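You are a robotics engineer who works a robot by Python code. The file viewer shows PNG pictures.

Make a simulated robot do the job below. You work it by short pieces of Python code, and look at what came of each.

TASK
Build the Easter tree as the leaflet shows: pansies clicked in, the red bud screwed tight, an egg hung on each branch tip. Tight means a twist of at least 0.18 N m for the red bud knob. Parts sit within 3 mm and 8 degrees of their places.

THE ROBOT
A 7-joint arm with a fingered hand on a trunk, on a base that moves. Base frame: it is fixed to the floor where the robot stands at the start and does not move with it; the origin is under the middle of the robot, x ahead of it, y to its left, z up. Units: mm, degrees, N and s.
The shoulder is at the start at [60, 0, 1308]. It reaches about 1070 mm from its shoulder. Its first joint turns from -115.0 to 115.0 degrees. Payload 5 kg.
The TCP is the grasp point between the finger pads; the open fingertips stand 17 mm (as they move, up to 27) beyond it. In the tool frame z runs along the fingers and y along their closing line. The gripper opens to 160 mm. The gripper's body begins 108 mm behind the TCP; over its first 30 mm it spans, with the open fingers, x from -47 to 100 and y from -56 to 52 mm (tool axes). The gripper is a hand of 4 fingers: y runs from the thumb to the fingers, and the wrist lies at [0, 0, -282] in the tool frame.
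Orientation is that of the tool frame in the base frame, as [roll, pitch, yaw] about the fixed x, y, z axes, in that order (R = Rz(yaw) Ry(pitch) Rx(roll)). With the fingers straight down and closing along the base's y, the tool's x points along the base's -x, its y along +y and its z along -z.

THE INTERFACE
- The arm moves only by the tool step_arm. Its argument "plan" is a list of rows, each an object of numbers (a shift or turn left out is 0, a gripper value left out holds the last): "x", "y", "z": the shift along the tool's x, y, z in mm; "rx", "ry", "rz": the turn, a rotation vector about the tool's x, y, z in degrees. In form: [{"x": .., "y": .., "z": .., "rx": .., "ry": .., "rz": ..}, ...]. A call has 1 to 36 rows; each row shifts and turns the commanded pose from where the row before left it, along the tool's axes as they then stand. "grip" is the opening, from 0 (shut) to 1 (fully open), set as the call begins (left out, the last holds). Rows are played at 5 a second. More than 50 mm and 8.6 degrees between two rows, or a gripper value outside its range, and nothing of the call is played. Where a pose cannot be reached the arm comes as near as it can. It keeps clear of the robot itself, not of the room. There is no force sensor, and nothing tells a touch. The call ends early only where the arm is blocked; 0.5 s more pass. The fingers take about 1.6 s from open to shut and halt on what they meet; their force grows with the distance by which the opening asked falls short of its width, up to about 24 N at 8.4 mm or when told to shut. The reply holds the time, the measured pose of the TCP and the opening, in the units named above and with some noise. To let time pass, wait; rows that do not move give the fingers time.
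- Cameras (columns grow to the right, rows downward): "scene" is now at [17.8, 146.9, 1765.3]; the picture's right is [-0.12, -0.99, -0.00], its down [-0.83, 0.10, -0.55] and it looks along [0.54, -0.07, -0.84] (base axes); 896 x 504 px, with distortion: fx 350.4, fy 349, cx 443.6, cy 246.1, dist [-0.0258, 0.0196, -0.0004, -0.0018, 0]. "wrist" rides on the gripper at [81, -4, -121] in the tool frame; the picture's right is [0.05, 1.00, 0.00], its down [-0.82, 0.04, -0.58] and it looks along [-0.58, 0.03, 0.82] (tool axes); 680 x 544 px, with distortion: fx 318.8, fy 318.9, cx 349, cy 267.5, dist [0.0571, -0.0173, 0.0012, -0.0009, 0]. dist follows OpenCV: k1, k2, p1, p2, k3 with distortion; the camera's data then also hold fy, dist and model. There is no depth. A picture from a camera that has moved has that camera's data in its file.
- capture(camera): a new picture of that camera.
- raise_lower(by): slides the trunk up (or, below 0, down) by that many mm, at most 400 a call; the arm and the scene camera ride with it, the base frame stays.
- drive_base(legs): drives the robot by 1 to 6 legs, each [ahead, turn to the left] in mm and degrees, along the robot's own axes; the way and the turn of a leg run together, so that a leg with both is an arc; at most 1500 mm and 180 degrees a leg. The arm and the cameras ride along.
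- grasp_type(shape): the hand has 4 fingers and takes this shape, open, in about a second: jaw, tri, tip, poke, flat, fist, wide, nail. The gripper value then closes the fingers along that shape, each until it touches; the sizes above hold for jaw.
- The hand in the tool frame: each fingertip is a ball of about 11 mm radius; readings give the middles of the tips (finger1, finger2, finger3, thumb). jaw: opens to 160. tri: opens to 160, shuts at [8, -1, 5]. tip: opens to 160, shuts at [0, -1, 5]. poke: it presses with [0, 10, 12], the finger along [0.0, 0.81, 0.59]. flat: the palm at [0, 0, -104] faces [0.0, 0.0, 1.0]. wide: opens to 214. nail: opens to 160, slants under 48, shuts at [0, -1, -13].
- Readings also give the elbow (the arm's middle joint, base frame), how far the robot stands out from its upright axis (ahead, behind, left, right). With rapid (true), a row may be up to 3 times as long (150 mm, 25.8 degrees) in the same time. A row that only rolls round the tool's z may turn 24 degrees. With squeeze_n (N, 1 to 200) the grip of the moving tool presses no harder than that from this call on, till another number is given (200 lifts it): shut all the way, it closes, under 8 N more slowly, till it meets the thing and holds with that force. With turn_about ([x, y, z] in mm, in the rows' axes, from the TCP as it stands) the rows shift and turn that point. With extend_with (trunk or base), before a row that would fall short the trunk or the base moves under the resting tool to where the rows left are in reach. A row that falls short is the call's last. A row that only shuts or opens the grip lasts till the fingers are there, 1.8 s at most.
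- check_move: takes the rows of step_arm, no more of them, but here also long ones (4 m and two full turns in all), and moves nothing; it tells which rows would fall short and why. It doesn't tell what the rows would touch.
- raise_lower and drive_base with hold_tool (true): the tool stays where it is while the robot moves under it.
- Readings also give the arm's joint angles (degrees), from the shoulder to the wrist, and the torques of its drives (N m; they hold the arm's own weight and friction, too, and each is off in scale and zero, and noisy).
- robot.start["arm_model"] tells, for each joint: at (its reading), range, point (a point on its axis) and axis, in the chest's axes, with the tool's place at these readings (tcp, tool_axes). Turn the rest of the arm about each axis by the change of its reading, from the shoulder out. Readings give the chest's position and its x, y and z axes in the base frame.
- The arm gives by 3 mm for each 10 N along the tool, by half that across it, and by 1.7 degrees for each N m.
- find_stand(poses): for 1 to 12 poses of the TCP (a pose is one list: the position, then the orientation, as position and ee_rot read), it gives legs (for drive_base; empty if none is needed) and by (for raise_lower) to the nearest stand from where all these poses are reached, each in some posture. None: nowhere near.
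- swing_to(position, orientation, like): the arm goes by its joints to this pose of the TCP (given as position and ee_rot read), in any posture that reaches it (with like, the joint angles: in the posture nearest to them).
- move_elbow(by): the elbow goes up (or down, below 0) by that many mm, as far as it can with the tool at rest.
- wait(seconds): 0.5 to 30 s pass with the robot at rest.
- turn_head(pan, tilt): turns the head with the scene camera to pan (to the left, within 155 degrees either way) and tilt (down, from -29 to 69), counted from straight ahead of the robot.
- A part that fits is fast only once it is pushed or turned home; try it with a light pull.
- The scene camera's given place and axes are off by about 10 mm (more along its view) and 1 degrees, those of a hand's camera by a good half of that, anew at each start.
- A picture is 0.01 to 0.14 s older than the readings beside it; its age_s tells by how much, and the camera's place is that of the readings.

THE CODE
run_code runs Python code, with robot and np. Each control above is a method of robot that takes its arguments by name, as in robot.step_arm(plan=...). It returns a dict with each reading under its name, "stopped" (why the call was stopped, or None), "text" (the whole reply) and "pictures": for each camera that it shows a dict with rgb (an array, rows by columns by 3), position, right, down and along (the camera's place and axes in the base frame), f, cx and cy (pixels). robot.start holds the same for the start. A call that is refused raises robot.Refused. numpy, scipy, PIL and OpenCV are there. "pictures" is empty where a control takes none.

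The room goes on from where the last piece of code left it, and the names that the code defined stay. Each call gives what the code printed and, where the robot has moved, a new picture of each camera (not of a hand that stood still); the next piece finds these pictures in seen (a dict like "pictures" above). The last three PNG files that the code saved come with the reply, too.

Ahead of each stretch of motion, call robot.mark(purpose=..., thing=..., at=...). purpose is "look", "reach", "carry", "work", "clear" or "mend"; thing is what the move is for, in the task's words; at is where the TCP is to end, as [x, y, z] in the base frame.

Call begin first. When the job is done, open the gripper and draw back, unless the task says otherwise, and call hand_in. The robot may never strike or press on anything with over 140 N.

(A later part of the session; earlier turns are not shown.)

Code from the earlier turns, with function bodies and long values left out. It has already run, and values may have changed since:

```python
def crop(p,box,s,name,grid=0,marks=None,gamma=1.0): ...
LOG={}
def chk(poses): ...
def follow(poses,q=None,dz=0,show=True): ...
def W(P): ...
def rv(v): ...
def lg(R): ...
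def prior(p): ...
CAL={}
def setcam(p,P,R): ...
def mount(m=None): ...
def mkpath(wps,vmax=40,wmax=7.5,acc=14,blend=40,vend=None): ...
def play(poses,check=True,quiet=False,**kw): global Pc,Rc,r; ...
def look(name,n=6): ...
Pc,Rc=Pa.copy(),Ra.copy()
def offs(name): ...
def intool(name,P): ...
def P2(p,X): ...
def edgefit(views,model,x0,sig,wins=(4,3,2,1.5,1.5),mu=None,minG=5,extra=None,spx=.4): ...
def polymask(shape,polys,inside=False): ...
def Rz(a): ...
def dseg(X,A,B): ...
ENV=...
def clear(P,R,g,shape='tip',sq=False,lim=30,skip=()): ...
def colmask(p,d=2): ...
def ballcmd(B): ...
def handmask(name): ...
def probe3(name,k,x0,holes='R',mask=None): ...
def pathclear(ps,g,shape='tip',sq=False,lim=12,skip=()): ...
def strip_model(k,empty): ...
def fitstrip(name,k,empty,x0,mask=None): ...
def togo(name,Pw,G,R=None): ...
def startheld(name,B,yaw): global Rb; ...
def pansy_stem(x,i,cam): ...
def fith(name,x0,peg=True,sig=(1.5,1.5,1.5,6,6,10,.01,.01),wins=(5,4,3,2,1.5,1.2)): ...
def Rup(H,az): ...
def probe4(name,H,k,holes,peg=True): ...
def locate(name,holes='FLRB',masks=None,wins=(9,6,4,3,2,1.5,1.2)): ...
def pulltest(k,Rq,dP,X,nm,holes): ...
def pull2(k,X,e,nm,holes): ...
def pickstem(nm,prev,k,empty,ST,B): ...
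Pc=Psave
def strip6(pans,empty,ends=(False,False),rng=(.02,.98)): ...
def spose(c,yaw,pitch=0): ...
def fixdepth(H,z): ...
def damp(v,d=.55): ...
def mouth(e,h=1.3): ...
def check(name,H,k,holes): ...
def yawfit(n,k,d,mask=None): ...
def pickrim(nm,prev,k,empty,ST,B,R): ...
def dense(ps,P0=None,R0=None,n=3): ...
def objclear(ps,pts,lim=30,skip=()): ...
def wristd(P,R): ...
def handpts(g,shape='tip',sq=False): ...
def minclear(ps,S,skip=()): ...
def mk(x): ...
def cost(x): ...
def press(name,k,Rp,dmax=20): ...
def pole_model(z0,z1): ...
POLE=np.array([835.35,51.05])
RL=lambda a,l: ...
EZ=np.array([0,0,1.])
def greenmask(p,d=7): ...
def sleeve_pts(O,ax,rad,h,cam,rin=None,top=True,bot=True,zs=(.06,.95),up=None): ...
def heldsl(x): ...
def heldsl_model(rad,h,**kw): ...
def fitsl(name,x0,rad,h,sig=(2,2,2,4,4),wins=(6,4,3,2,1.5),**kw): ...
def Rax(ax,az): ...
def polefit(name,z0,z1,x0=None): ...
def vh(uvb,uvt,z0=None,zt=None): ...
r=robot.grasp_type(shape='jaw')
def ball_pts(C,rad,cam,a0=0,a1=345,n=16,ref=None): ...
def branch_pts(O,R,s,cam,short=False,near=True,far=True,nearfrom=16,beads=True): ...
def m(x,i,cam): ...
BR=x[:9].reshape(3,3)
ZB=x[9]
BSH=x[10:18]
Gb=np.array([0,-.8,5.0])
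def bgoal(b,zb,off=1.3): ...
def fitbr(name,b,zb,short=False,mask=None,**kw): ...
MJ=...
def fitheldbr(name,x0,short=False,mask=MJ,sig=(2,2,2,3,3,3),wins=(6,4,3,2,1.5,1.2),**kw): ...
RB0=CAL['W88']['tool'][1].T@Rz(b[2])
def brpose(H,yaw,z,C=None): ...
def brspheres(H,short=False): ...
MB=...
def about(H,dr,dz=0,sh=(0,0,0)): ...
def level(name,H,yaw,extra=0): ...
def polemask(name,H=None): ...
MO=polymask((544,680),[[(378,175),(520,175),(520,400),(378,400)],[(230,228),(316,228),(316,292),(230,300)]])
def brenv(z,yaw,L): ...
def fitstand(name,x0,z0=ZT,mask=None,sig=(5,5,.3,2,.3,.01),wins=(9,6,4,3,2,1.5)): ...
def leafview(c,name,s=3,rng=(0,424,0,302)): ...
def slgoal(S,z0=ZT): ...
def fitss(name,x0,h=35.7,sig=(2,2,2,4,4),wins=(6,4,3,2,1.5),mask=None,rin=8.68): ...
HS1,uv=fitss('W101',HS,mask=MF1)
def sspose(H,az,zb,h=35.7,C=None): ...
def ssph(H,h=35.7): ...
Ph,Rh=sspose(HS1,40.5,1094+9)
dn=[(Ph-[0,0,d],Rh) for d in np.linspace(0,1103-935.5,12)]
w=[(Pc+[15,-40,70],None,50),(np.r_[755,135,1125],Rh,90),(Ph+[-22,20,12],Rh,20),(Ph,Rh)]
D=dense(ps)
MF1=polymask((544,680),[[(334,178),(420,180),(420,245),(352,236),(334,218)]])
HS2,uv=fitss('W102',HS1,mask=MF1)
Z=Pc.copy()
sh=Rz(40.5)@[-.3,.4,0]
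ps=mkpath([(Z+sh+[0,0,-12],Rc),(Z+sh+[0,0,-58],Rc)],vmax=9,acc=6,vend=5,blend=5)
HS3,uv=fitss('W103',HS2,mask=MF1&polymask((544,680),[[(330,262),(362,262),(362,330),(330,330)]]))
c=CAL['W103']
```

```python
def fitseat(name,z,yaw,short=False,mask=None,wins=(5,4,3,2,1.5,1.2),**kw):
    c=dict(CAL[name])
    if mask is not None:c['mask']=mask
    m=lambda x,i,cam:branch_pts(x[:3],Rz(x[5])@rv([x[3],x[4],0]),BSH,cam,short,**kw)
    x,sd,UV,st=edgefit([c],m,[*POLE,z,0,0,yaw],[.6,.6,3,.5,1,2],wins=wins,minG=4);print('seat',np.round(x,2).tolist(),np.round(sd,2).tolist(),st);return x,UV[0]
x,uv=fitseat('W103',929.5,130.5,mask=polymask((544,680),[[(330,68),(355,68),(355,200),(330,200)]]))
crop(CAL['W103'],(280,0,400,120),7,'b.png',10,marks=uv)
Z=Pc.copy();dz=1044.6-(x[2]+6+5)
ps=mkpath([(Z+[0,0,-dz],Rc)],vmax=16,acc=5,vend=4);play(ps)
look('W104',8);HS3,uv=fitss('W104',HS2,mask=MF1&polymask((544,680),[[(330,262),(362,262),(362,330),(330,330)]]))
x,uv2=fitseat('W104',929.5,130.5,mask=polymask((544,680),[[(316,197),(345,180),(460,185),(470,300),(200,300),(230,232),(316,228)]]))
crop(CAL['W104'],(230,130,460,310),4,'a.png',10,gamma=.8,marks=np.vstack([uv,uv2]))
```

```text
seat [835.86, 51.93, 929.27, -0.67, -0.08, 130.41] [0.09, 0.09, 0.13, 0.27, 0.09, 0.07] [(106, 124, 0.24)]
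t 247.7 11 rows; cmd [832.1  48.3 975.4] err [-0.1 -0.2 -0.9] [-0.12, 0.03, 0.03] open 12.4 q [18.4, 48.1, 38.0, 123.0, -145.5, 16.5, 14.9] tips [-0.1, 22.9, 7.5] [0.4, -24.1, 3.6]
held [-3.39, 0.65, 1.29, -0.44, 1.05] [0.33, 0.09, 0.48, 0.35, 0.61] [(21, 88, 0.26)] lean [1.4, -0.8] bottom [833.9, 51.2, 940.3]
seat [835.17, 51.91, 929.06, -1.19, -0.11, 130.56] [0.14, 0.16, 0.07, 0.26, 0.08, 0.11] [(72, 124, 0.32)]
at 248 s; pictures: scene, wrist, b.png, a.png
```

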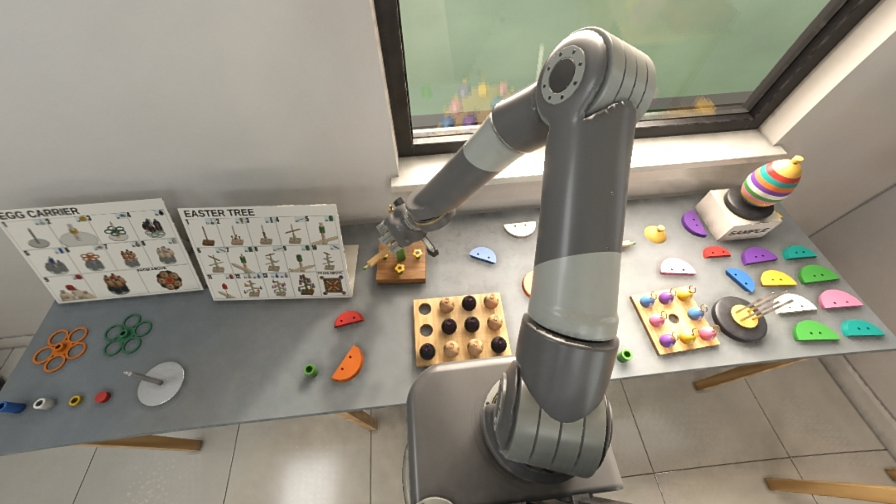

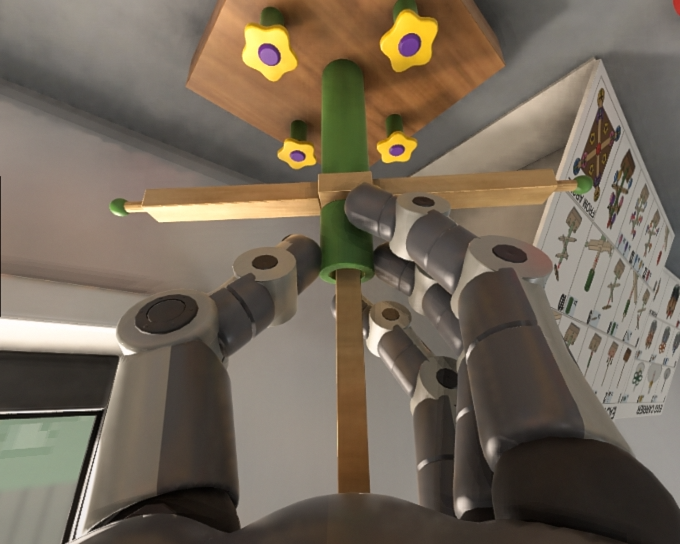

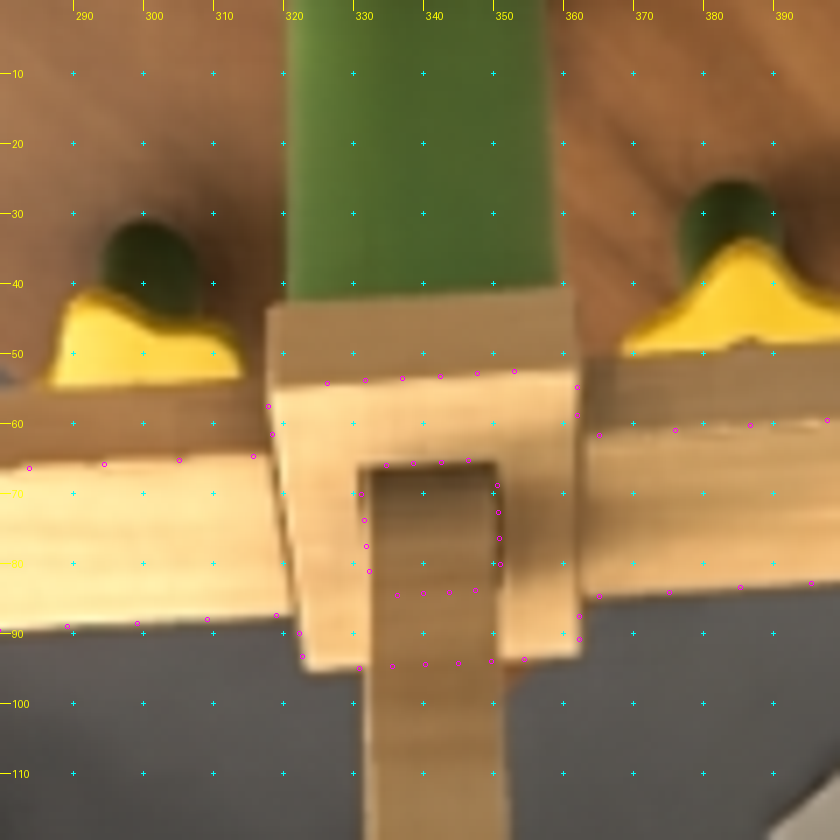

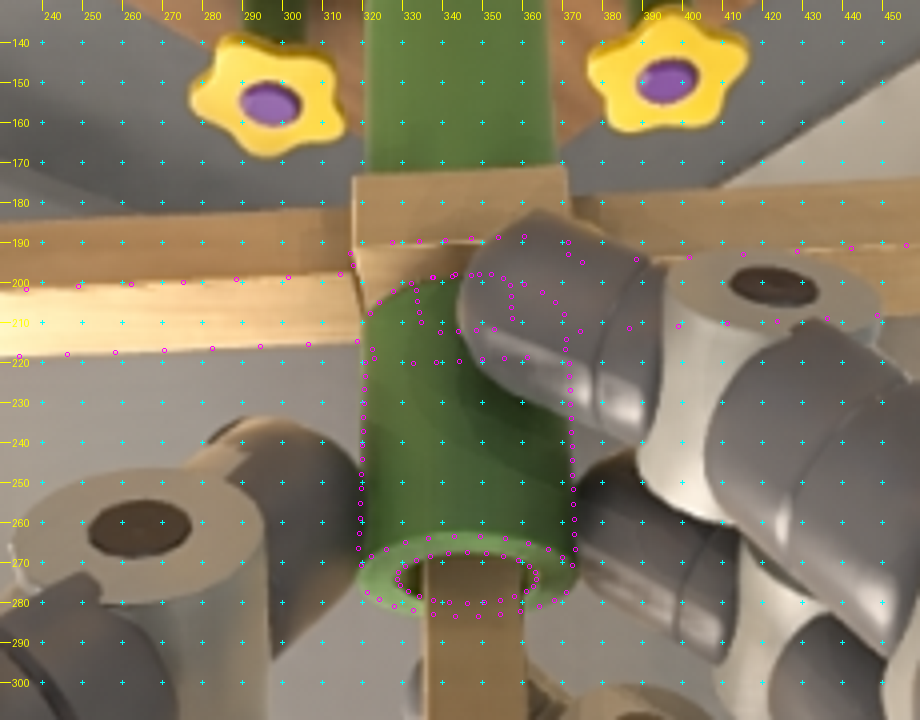

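```python
Z=Pc.copy();play([(Z-[0,0,d],Rc) for d in (2.5,4.8)],quiet=True)
robot.mark(purpose='clear',thing='short sleeve',at=W(Pc+[-45,-40,15]))
play([(Pc,Rc)],grip=41/160,squeeze_n=12);print(r['fingertips'])
look('W105',6)
def fitseats(name,z0,mask=None):
    c=dict(CAL[name]);c['mask']=greenmask(c,5)&polymask((544,680),[[(330,262),(364,262),(364,330),(330,330)],[(300,100),(400,100),(400,196),(300,196)]])
    m=lambda x,i,cam:sleeve_pts(np.r_[x[:2],x[2]],EZ,13.55,35.7,cam,up=True,zs=(.15,.9))
    x,sd,UV,st=edgefit([c],m,np.r_[POLE,z0],[.5,.5,3],wins=(5,4,3,2,1.5),minG=3);print('sleeve on pole',np.round(x,2).tolist(),np.round(sd,2).tolist(),st);return x,UV[0]
x,uv=fitseats('W105',935)
crop(CAL['W105'],(230,130,460,310),4,'a.png',10,gamma=.8,marks=uv)
ENV['stack']=lambda X:dseg(X,[*POLE,835],[*POLE,958])-13.5
def tobranch(b,first):
    Rg=RL(b[2]-180,2);Ph=bgoal(b,ZB)-Rg@Gb+[0,0,24]
    w=first+[(np.r_[Ph[0]-15,-380,945],RL(-62,6),90),(Ph+[0,8,35],Rg,25),(Ph,Rg)]
    return mkpath(w,vmax=45,wmax=8.2,acc=12,vend=7)
ps=tobranch(BR[1],[(Pc+[-42,-36,14],None,25),(np.r_[765,-130,995],RL(15,20),80)]);D=dense(ps)
print(len(ps),pathclear(D[:15],41,'jaw',lim=25),pathclear(D[15:],41,'jaw',lim=30),min(wristd(*a) for a in D),chk(ps));follow(ps[3::4]+ps[-1:])
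```

```text
t 249.6 1 rows; cmd [832.1  48.3 970.6] err [ 0.3  0.6 -0.4] [-0.17, 0.11, 0.04] open 42.2 q [18.5, 48.9, 38.1, 123.0, -146.2, 17.2, 14.8] tips [0.0, 32.5, 6.3] [-0.4, -34.1, 4.4]
[[29.6, 30.0, 6.4], [0.0, 32.5, 6.3], [-30.7, 27.7, 5.8], [-0.4, -34.1, 4.4]]
sleeve on pole [835.02, 51.23, 936.06] [0.21, 0.16, 0.16] [(52, 64, 0.39)]
23 {'thumb-pole': 14.3, 'thumb-stack': 8.5, 'thumb-b1': 17.3, 'finger-pole': 14.3, 'finger-stack': 8.4, 'finger-b1': 21.4, 'f1-pole': 23.9, 'f1-stack': 18.7, 'f1-b1': 13.5, 'f3-pole': 9.5, 'f3-stack': 17.1, 'body-pole': 20.0} {'thumb-rack': 7.0, 'finger-rack': 9.9, 'f1-rack': 8.8, 'f3-rack': 10.9, 'thumb-table': 29.4} 374.0736299553996 every row is in reach
[782.9 -28.3 987.6] [  28.9   42.    40.3  133.4 -147.    16.9   17.2] 0.0 [ 564.5 -276.5 1574.8]
[ 772.4 -179.4  985.1] [  17.    31.7   12.5  132.3 -120.1    0.7   22.6] 0.0 [ 534.2 -223.9 1616.2]
[ 788.  -282.8  964.4] [  -3.8   38.7  -20.8  122.9 -114.9  -17.6   57.2] 0.0 [ 576.8 -158.9 1585.9]
[ 803.9 -395.1  936. ] [  -3.8   52.8  -35.   107.2 -115.5  -36.    96.2] 0.0 [ 633.8 -163.6 1515.7]
[ 817.2 -514.2  878.4] [   9.4   67.7  -36.8   86.6 -112.2  -48.2  119.9] 0.0 [ 667.  -246.  1424.9]
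[ 817.6 -524.   847.5] [  11.4   71.6  -35.6   83.2 -111.3  -47.2  119.6] 0.0 [ 671.2 -259.5 1399. ]
at 250 s; pictures: scene, wrist, a.png
```

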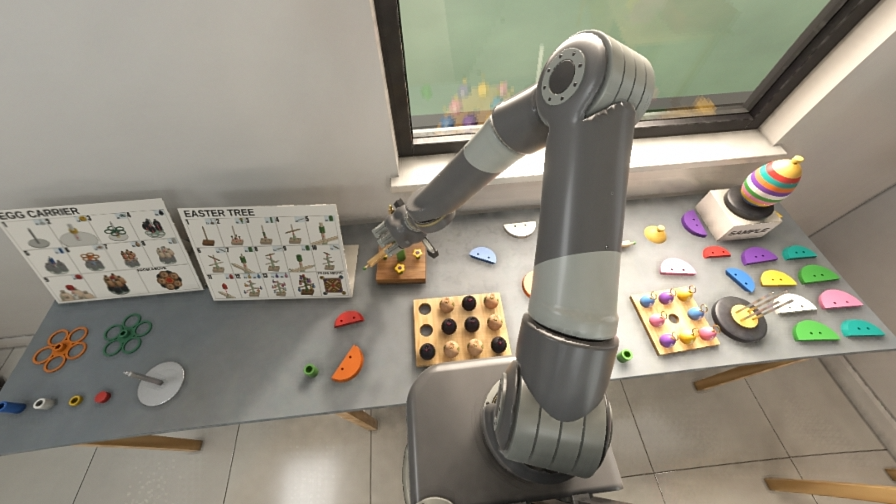

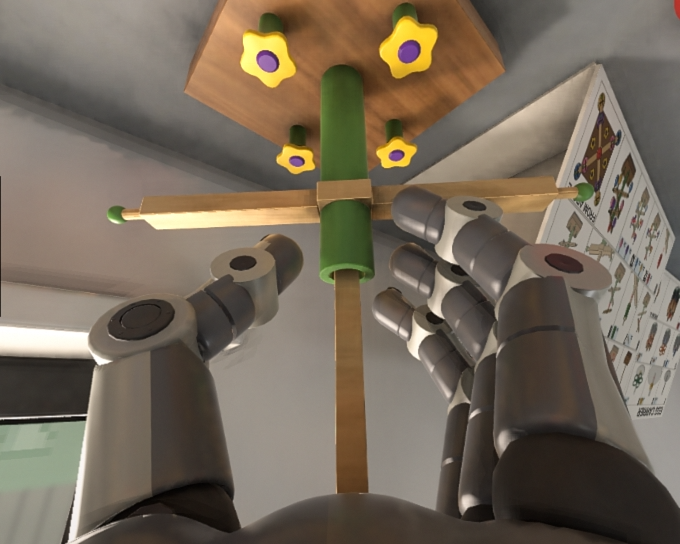

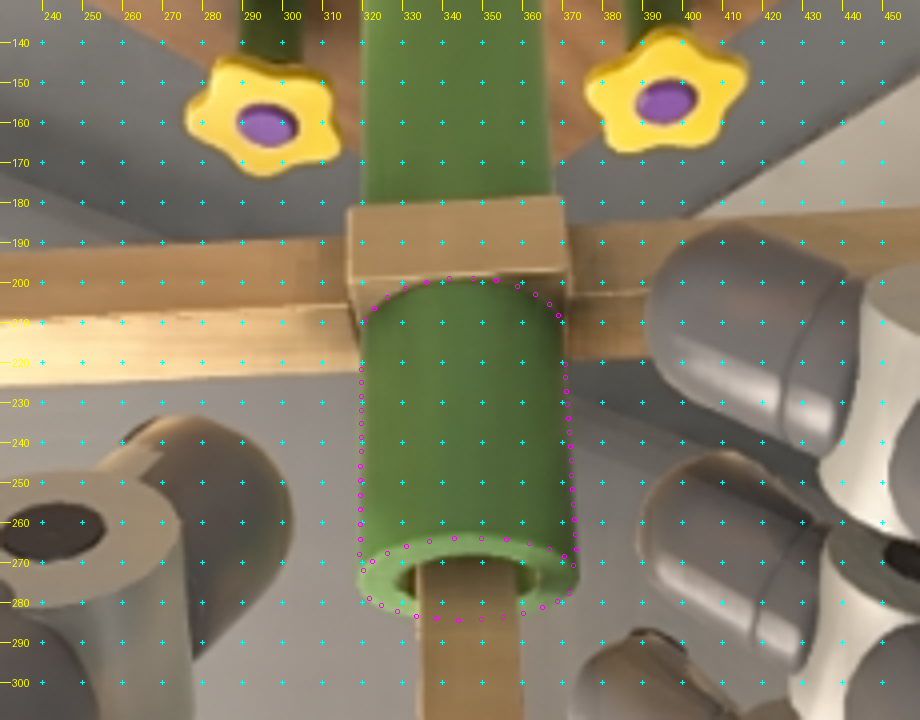

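```python
robot.mark(purpose='reach',thing='long branch',at=W(bgoal(BR[1],ZB)))
play(ps[:5],quiet=True) if False else None
play(ps)
look('W106',8);MH41=polymask((544,680),[[(384,180),(520,175),(520,400),(372,400),(374,285)],[(230,228),(310,228),(310,292),(230,300)]])
b,zb,uv=fitbr('W106',BR[1],ZB,mask=MH41);print(intool('W106',bgoal(b,zb))-Gb)
crop(CAL['W106'],(230,60,480,460),2.6,'a.png',20,gamma=1.2,marks=uv)
```

```text
t 254.7 23 rows; cmd [ 817.6 -524.   847.5] err [-0.9 -1.1 -1.8] [-0.0, 0.1, -0.23] open 41.3 q [10.6, 72.4, -37.3, 83.1, -108.9, -48.4, 119.1] tips [-0.8, 30.9, 6.1] [0.3, -32.3, 5.2]
branch [820.48, -584.59, 91.35, 815.89] [0.03, 0.08, 0.02, 0.1] [(124, 124, 0.22)]
[ 3.   0.7 23.4]
at 255 s; pictures: scene, wrist, a.png
```

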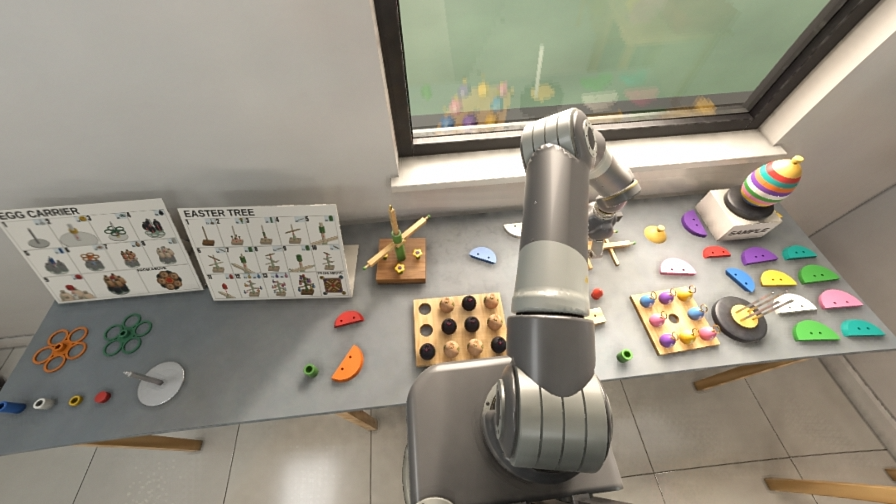

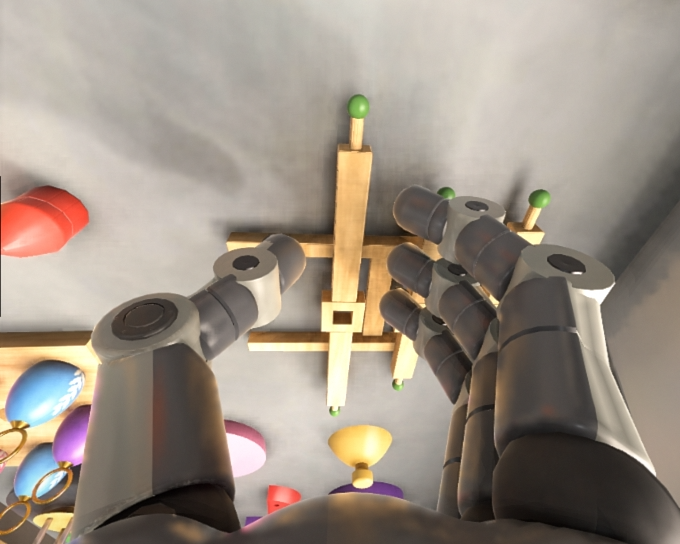

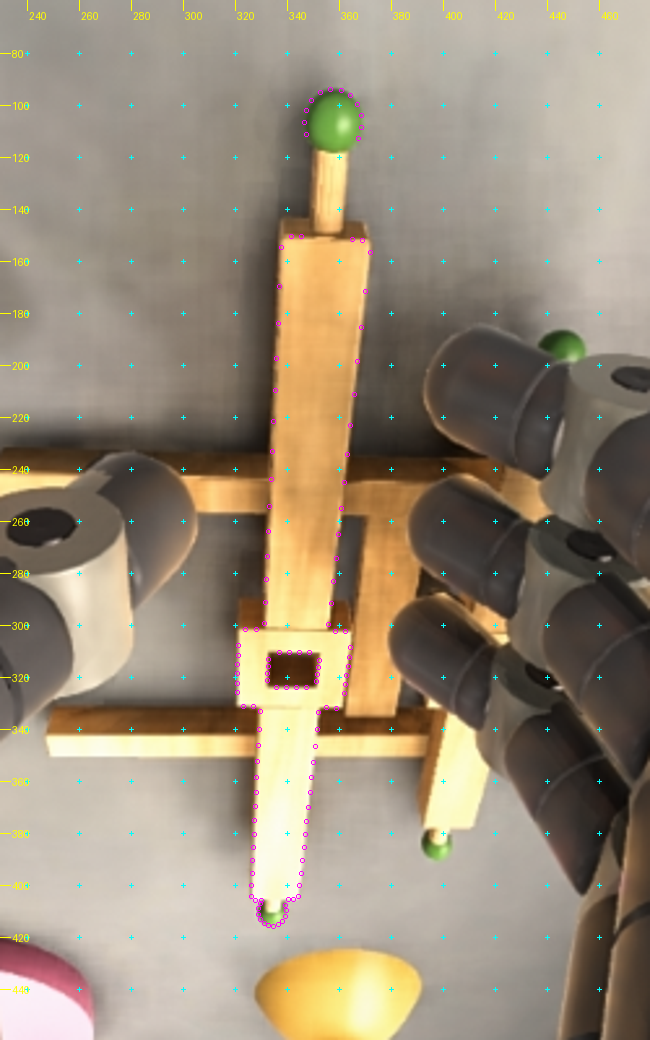

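```python
MG=polymask((544,680),[[(355,170),(500,170),(500,400),(362,400),(358,340),(355,330)],[(250,225),(326,225),(326,300),(250,300)]])
def pickbranch(prev,nm,b,zb,short=False):
    global RB0
    Rg=rv(-offs(prev)[1])@RL(b[2]-180,2);Pg=togo(prev,bgoal(b,zb),Gb,Rg)
    ps=[(Pg+[0,0,d],Rg) for d in (21,19,15,10,5,1.5,0)];play(ps,grip=24/160,squeeze_n=12)
    look(nm+'a',8);b,zb,uv=fitbr(nm+'a',b,zb,short,mask=MG);e=intool(nm+'a',bgoal(b,zb))-Gb;print('off',e,r['fingertips'])
    crop(CAL[nm+'a'],(230,100,480,480),2.6,'a.png',20,gamma=1.2,marks=uv)
    RB0=CAL[nm+'a']['tool'][1].T@Rz(b[2]);return np.r_[intool(nm+'a',np.r_[b[:2],zb]),0,0,0],e
def closelift(nm,H,thing,at,short=False,mask=MJ,**kw):
    play([(Pc,Rc)],grip=0,squeeze_n=14);print(r['fingertips'])
    robot.mark(purpose='carry',thing=thing,at=W(at))
    Z=Pc.copy();play([(Z+[0,0,d],Rc) for d in (0,2,7,15,25)]);print(r['fingertips'])
    look(nm+'b',8);H,uv=fitheldbr(nm+'b',H,short,mask=mask,**kw)
    crop(LOG[nm+'b'],(230,100,480,480),2.6,'b.png',20,gamma=1.2,marks=uv);return H
HB,e=pickbranch('W106','W107',b,zb)
assert np.abs(e).max()<1.6
HB2=closelift('W107',HB,'long branch',[789,12,985])
```

```text
t 256.3 7 rows; cmd [ 819.1 -521.8  824. ] err [-0.6  0.5 -0.9] [-0.06, 0.23, -0.18] open 23.1 q [10.9, 75.1, -36.5, 81.3, -108.1, -47.2, 119.3] tips [0.3, 22.2, 6.6] [0.2, -24.9, 2.9]
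branch [820.02, -585.01, 91.38, 816.33] [0.03, 0.07, 0.02, 0.09] [(101, 124, 0.22)]
off [-1.2 -0.3 -0.2] [[30.3, 21.7, 6.6], [0.3, 22.2, 6.6], [-29.6, 22.3, 5.4], [0.2, -24.9, 2.9]]
t 257.4 1 rows; cmd [ 819.1 -521.8  824. ] err [-0.6  0.4 -0.9] [0.04, 0.24, -0.28] open 12.0 q [10.9, 75.1, -36.5, 81.3, -108.1, -47.2, 119.3] tips [0.2, 15.5, 5.8] [-0.5, -19.3, 3.6]
[[30.0, 15.1, 5.6], [0.2, 15.5, 5.8], [-30.1, 15.8, 5.8], [-0.5, -19.3, 3.6]]
t 258.9 5 rows; cmd [ 819.1 -521.8  849. ] err [-1.2 -0.5 -0.9] [0.04, 0.24, -0.28] open 10.7 q [10.7, 71.9, -36.5, 83.3, -110.1, -47.8, 120.2] tips [-0.3, 15.6, 7.0] [-0.1, -18.3, 3.8]
[[30.0, 15.1, 5.6], [-0.3, 15.6, 7.0], [-30.1, 15.8, 5.8], [-0.1, -18.3, 3.8]]
held [-62.49, 0.6, 10.49, 2.72, -0.53, 0.99] [0.1, 0.04, 0.13, 0.44, 0.07, 0.02] [(98, 124, 0.2)] hub [821.0, -585.0, 840.1] roll,pitch,yaw [2.7, -0.6, 92.3]
at 259 s; pictures: scene, wrist, a.png, b.png
```

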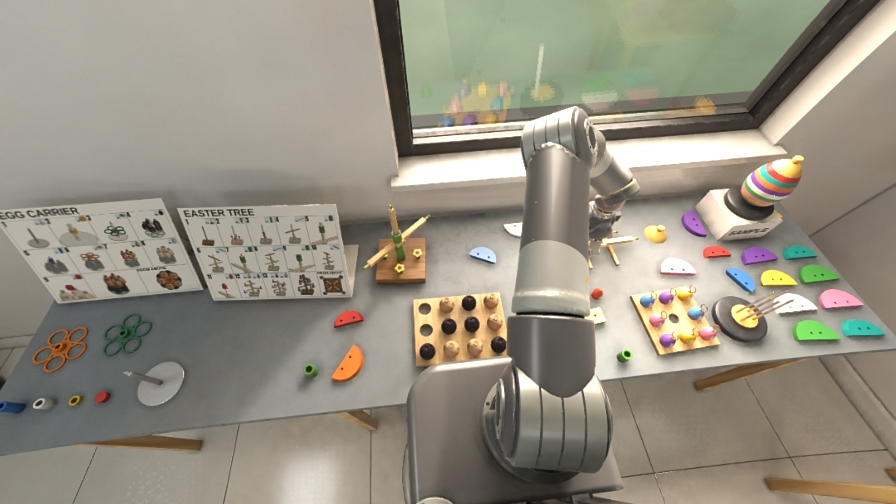

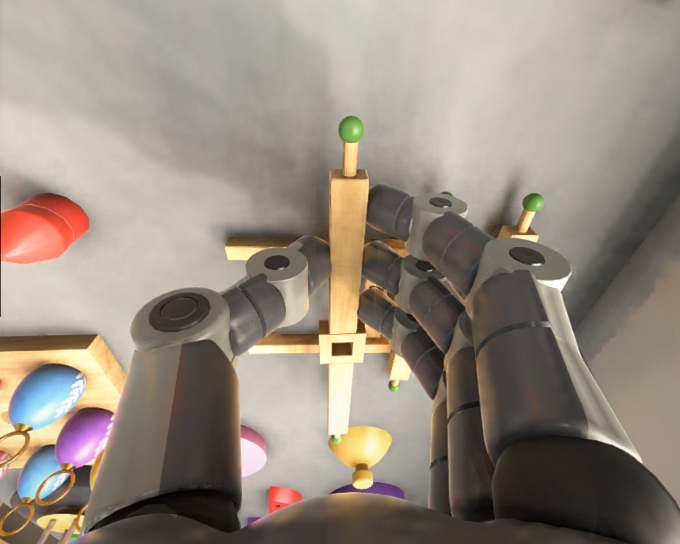

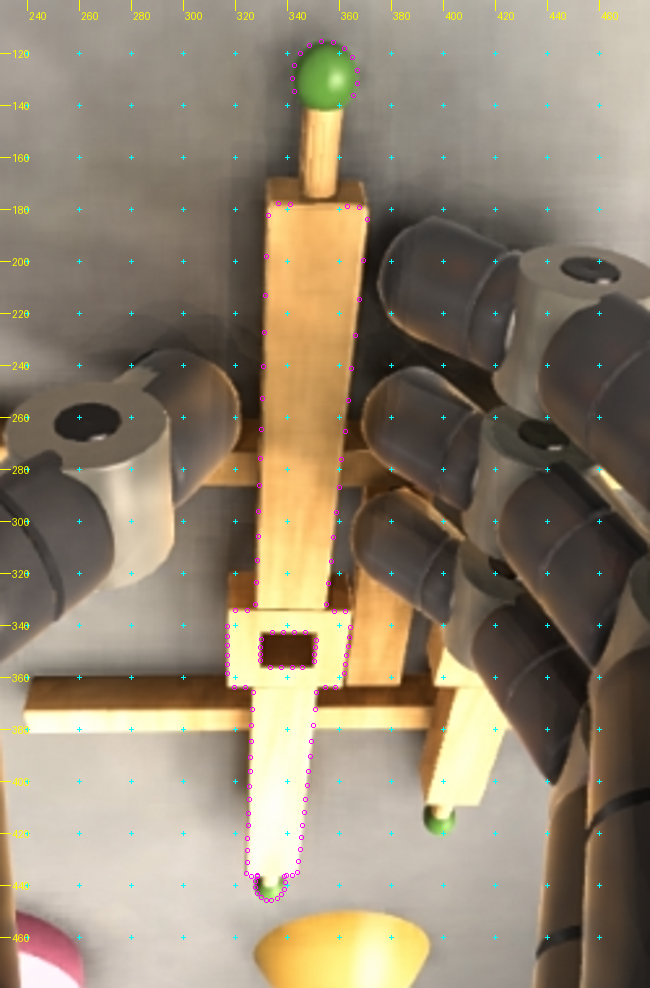

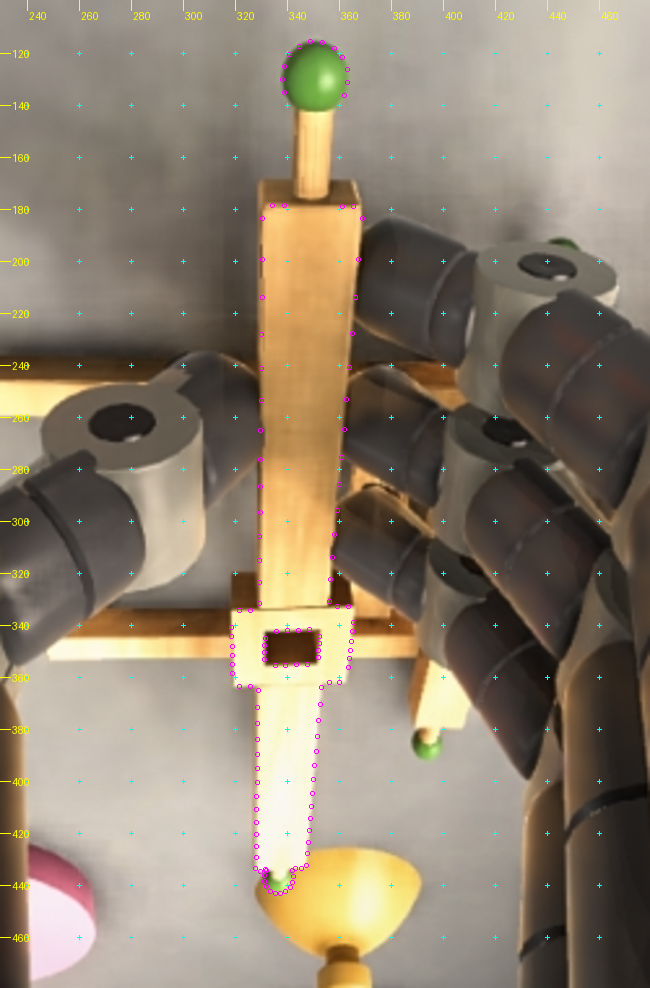

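```python
def carrybranch(H,yaw,short=False,run=True):
    Ph,Rh=brpose(H,yaw,1112);y0=92
    if yaw>180: w=[(Pc+[-15,25,85],brpose(H,100,0)[1],60),(np.r_[775,-210,1125],brpose(H,178,0)[1],120),(Ph+[-8,-32,10],Rh,25),(Ph,Rh)]
    else: w=[(Pc+[-15,25,90],None,70),(np.r_[785,-130,1135],brpose(H,122,0)[1],150),(Ph+[-2,-35,10],Rh,25),(Ph,Rh)]
    ps=mkpath(w,vmax=45,wmax=8.2,acc=12,vend=6);D=dense(ps)
    pc,oc=pathclear(D[6:],12,'jaw',lim=35),objclear(D[6:],brspheres(H,short));print(len(ps),pc,oc,min(wristd(*a) for a in D))
    assert min(list(pc.values())+[99])>12 and min([v for k,v in oc.items() if k!='pole']+[99])>10 and oc.get('pole',9)>1.5
    if run: play(ps)
carrybranch(HB2,220.5)
look('W108',8);HB3,uv=fitheldbr('W108',HB2)
uvb=locate('W108','',masks=[MB]);P,R=CAL['W108']['tool'];print(P+R@HB3[:3])
crop(CAL['W108'],(230,60,450,400),3,'a.png',20,marks=np.vstack([uv,uvb]))
```

```text
23 {'f3-pole': 30.4} {'pole': 2.0} 470.84442759679644
t 263.9 23 rows; cmd [ 787.8    9.9 1119.6] err [ 0.5 -0.2  0.5] [0.22, 0.22, -0.13] open 10.8 q [-37.5, 27.1, -26.0, 108.5, -141.2, -57.4, 64.4] tips [0.0, 15.3, 6.8] [-0.1, -18.3, 3.8]
held [-62.77, -0.34, 10.06, 0.92, -0.38, 0.43] [0.1, 0.05, 0.13, 0.48, 0.07, 0.02] [(101, 124, 0.29)] hub [837.0, 50.0, 1112.8] roll,pitch,yaw [-2.0, 0.2, -140.2]
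[835.41, 51.02, 834.76, -4.31, 74.38, 51.82, 3.39, 6.0] [(70, 120, 0.18)] [[1.28, 0.98, -1.94, 0.04, -0.0, -0.11]]
[ 838.4   50.9 1110.9]
at 264 s; pictures: scene, wrist, a.png
```

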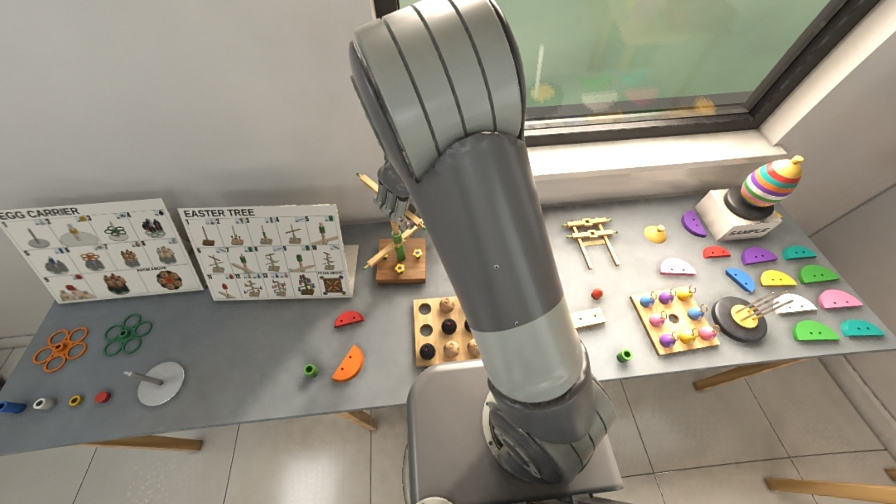

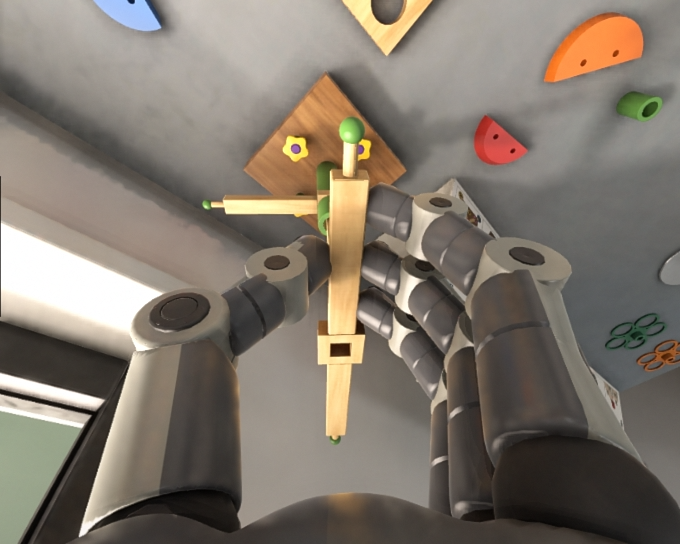

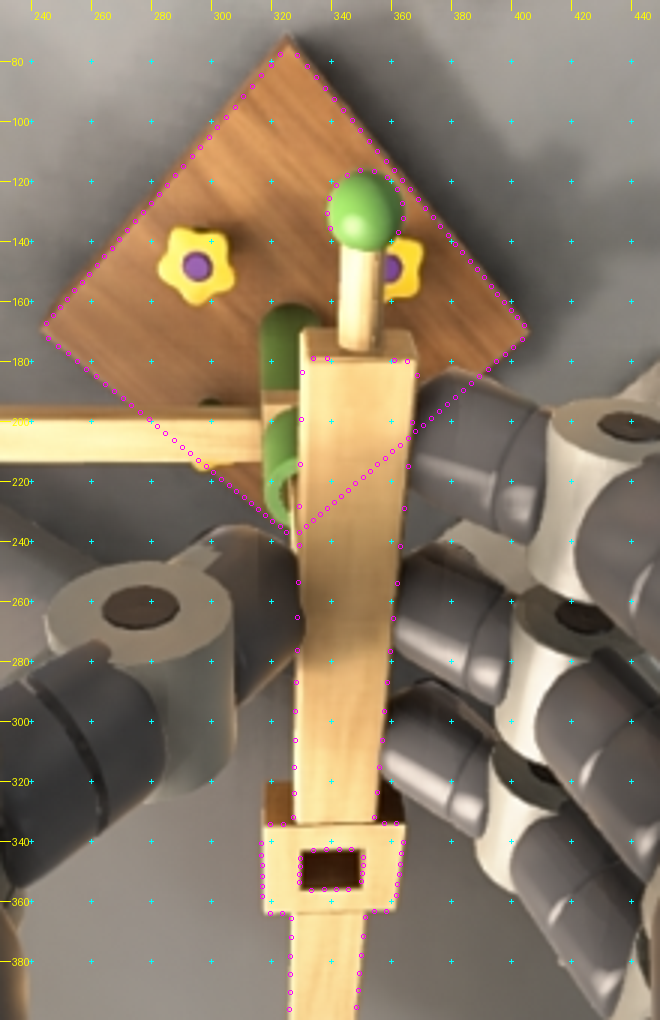

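```python
def reprior(name):
    p=LOG[name];P,R=prior(p);t,M=mount();CAL[name]=setcam(p,P+R@t,R@M);CAL[name]['tool']=(P,R)
def overstud(prev,nm,H,yaw,short=False,mask=MJ,**kw):
    reprior(prev);dP,dr=offs(prev);Rn=rv(-dr)@brpose(H,yaw,0)[1]
    Pn=togo(prev,np.r_[POLE,1086.5],H[:3],Rn);print(Pn-Pc,lg(Rn@Rc.T))
    ps=mkpath([(Pn+[0,0,14],Rn),(Pn,Rn)],vmax=9,acc=5,vend=3,blend=6);play(ps)
    look(nm,8);H,uv=fitheldbr(nm,H,short,mask=mask,**kw);c=CAL[nm]
    crop(c,(310,320,370,380),14,'a.png',10,marks=np.vstack([uv,P2(c,np.array([[*POLE,1093.5]]))]));return H
HB4=overstud('W108','W109',HB3,220.4)
```

```text
[ -1.4   0.8 -26.1] [-1.7 -1.2  0.6]
t 265.5 6 rows; cmd [ 786.3   10.7 1093.5] err [-0.   0.3 -1.1] [-0.09, -0.12, -0.32] open 10.8 q [-37.8, 28.9, -24.5, 110.5, -144.2, -51.3, 63.7] tips [0.0, 15.3, 6.8] [-0.1, -18.3, 3.8]
held [-62.69, -0.31, 10.0, 0.65, -0.44, 0.45] [0.1, 0.05, 0.14, 0.49, 0.07, 0.02] [(101, 124, 0.26)] hub [834.7, 51.1, 1085.6] roll,pitch,yaw [0.0, -0.0, -139.7]
at 265 s; pictures: scene, wrist, a.png
```

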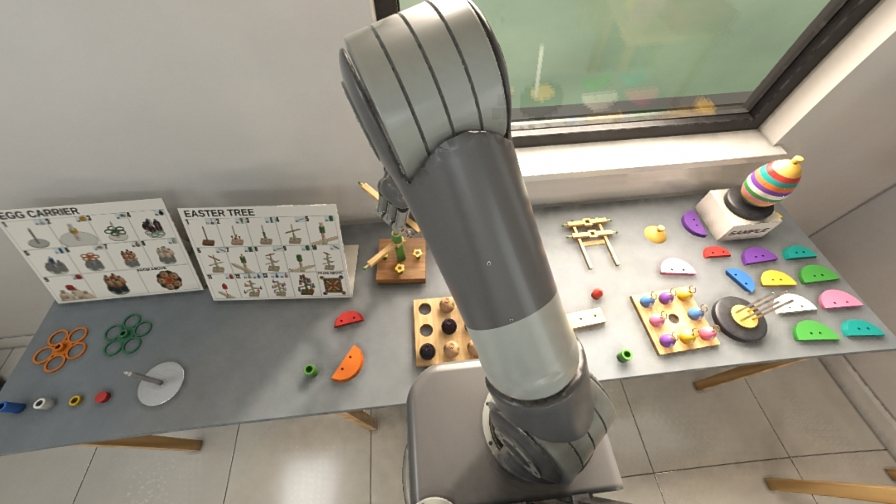

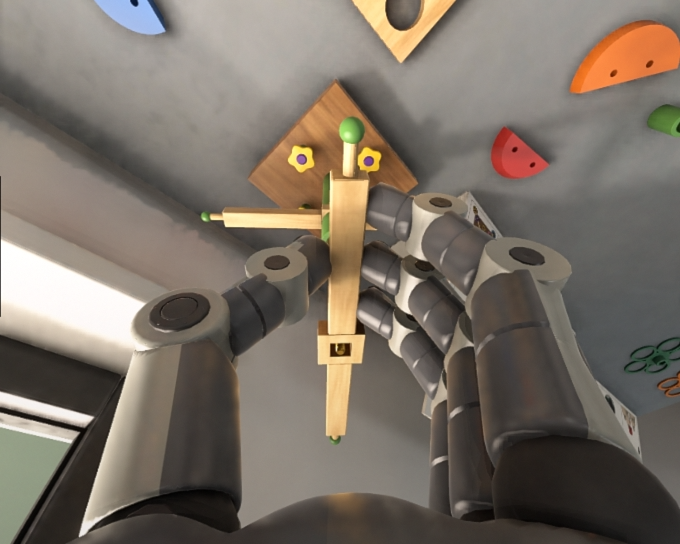

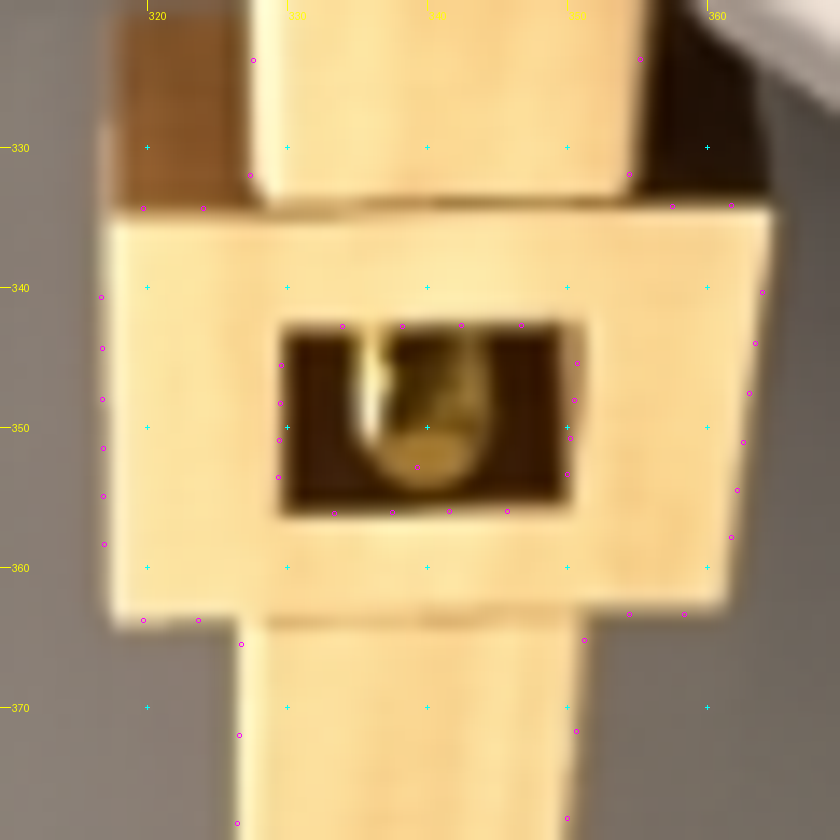

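```python
Z=Pc.copy();play([(Z-[0,0,d],Rc) for d in (1.5,4,7,11,16,23,30,35)])
look('W110',8);HB5,uv=fitheldbr('W110',HB4,mask=MJ&polemask('W110'),wins=(8,6,4,3,2,1.5,1.2))
crop(LOG['W110'],(290,290,390,470),6,'a.png',10,marks=uv)
```

```text
t 267.3 8 rows; cmd [ 786.3   10.7 1058.5] err [ 0.2 -1.5 -2.1] [0.13, -0.07, -0.31] open 10.8 q [-36.6, 32.5, -23.2, 111.0, -142.6, -46.9, 59.9] tips [0.0, 15.3, 6.8] [-0.1, -18.3, 3.8]
held [-62.68, -0.05, 9.57, 0.84, -0.31, 0.65] [0.11, 0.05, 0.17, 0.49, 0.08, 0.03] [(71, 124, 0.25)] hub [834.3, 50.5, 1050.8] roll,pitch,yaw [0.2, 0.2, -139.5]
at 267 s; pictures: scene, wrist, a.png
```

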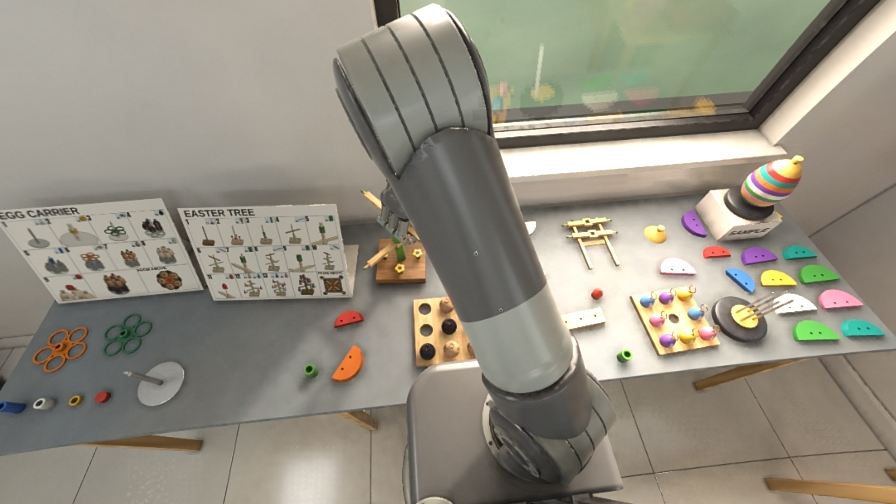

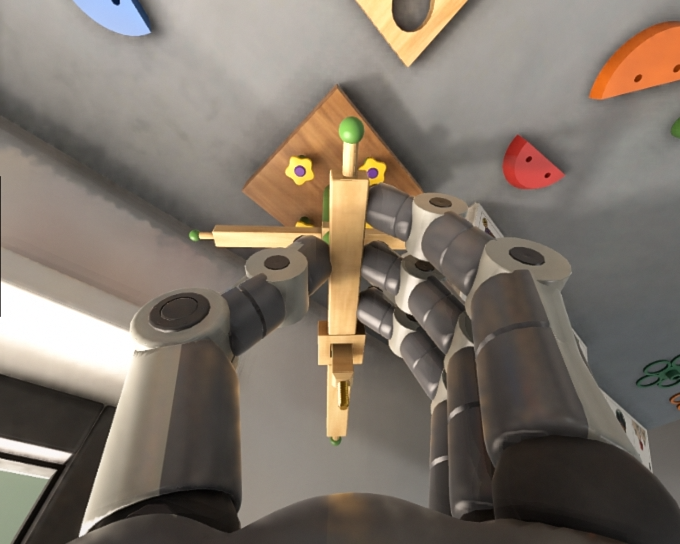

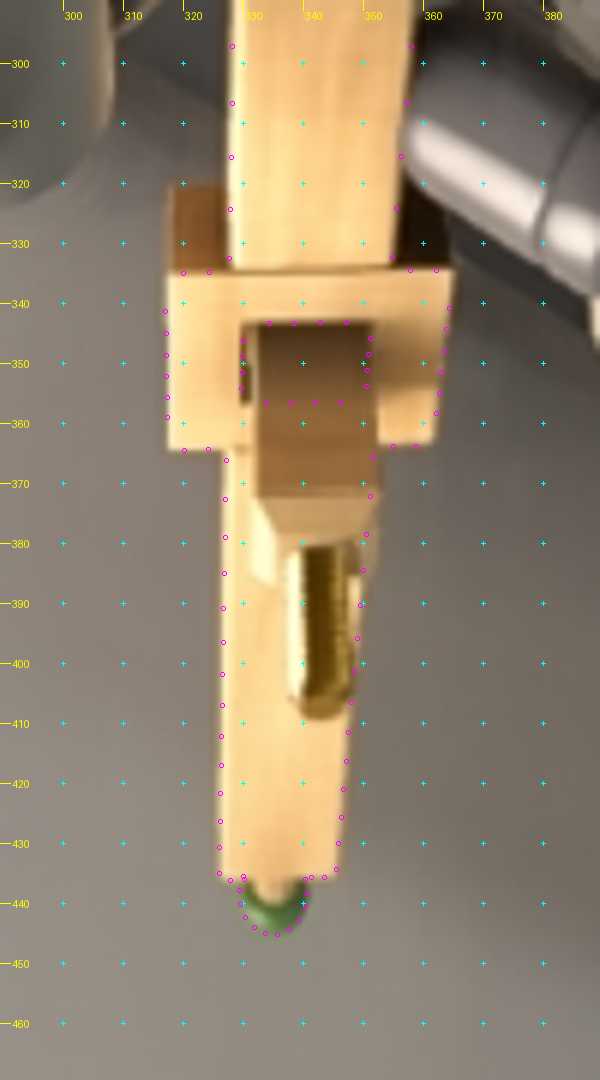

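```python
Z=Pc.copy();sh=Rc[:,1]*[.5,.5,0];dz=1050.8-977.9
ps=mkpath([(Z+sh-[0,0,8],Rc),(Z+sh-[0,0,dz],Rc)],vmax=11,acc=5,vend=2.5,blend=4);print(pathclear(ps,12,'jaw',lim=20));play(ps)
look('W111',6);HB6,uv=fitheldbr('W111',HB5,mask=MJ&polemask('W111'),wins=(6,4,3,2,1.5,1.2))
P,R=CAL['W111']['tool'];assert (P+R@HB6[:3])[2]<981
robot.mark(purpose='clear',thing='long branch',at=W(Pc+[-20,-15,40]))
play([(Pc,Rc)],grip=41/160)
look('W112',8);x,uv=fitseat('W112',977.2,220.5,mask=MO&polemask('W112'))
crop(LOG['W112'],(270,100,420,470),3,'a.png',20,marks=uv)
```

```text
{'f3-pole': 18.9, 'body-pole': 19.9}
t 269.8 10 rows; cmd [786.   11.1 985.6] err [-0.5  0.2 -1.2] [0.06, -0.14, -0.22] open 11.0 q [-34.0, 40.4, -19.7, 111.1, -138.9, -38.1, 52.2] tips [0.2, 14.9, 5.8] [0.2, -18.9, 3.3]
held [-62.22, -1.28, 8.7, 0.99, -0.54, -0.02] [0.18, 0.06, 0.18, 0.53, 0.24, 0.03] [(54, 124, 0.37)] hub [834.3, 50.5, 979.2] roll,pitch,yaw [0.4, -0.0, -140.1]
t 271.1 1 rows; cmd [786.   11.1 985.6] err [ 0.5 -0.3 -1.3] [0.06, -0.14, -0.22] open 39.2 q [-33.9, 40.4, -19.7, 111.1, -138.9, -38.1, 52.1] tips [-0.1, 31.3, 7.3] [0.1, -32.4, 5.6]
seat [835.24, 50.85, 977.38, -0.35, 0.03, 220.13] [0.12, 0.12, 0.16, 0.36, 0.2, 0.03] [(77, 124, 0.29)]
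at 271 s; pictures: scene, wrist, a.png
```

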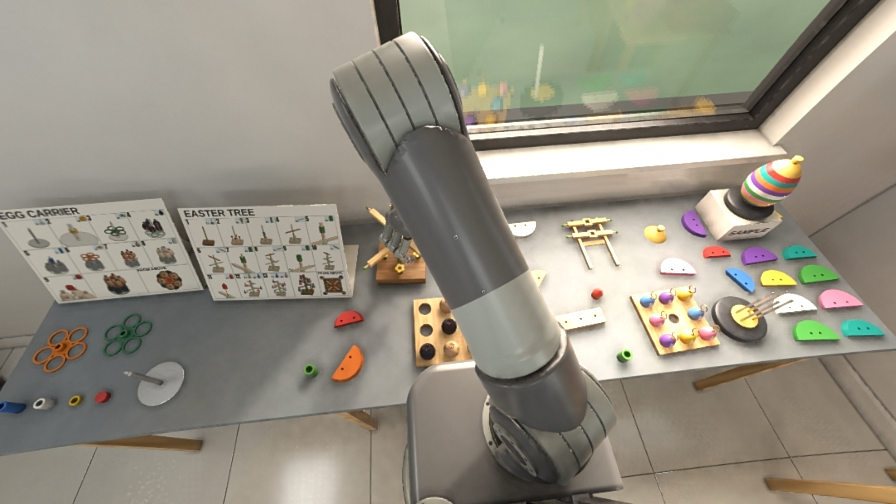

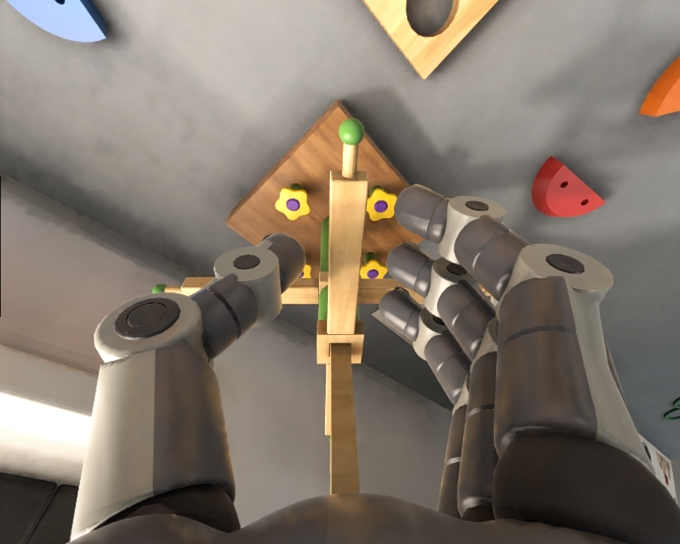

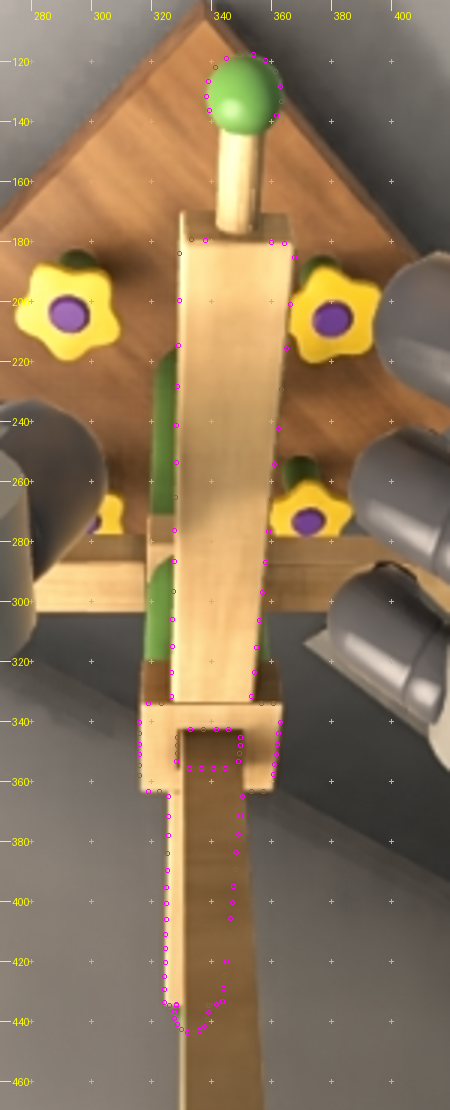

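```python
ENV['b2']=brenv(977.3,40.5,126);ENV.pop('slB')
Rs_=RL(40,16);Gj=np.array([0,-.8,5.]);Pg=np.array([516.4,308.2,827])-Rs_@Gj;Ph=Pg+[-6,-5,42]
w=[(Pc+[-6,-5,34],None,14),(np.r_[690,20,1020],RL(40,6),70),(np.r_[540,250,945],Rs_,80),(Ph,Rs_)]
ps=mkpath(w,vmax=44,wmax=8,acc=12,vend=7);D=dense(ps)
pc=pathclear(D,41,'jaw',lim=30);print(len(ps),pc,min(wristd(*a) for a in D),clear(Pg,Rs_,41,'jaw'));assert min(pc.values())>10
robot.mark(purpose='reach',thing='short sleeve',at=W(Pg))
play(ps)
look('W113',8);c=CAL['W113'];SB,uv=fitstand('W113',np.r_[516.4,308.2,13.55,35.7,8.68,0],sig=(5,5,.1,1,.2,.01))
crop(c,(290,120,410,260),6,'a.png',10,gamma=.8,marks=uv)
```

```text
17 {'thumb-b2': 10.6, 'finger-b2': 14.4, 'f1-b2': 14.6, 'f3-pole': 27.7, 'f3-stack': 29.6, 'f3-b2': 14.2, 'body-pole': 21.1} 378.92938927224816 {'thumb-table': 14.0, 'finger-table': 16.8, 'f1-table': 8.5, 'f3-table': 25.1}
t 274.9 17 rows; cmd [509.  302.8 873.8] err [0.3 0.2 0.1] [0.03, 0.42, -0.02] open 39.2 q [-66.4, 50.5, 2.8, 118.9, -124.8, 9.7, 57.2] tips [-0.1, 31.3, 7.3] [0.1, -32.4, 5.6]
sleeve [517.5, 306.48, 13.62, 35.7, 8.75, 0.0] [0.1, 0.1, 0.04, 0.16, 0.06, 0.01] [(87, 88, 0.35)]
at 275 s; pictures: scene, wrist, a.png
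```

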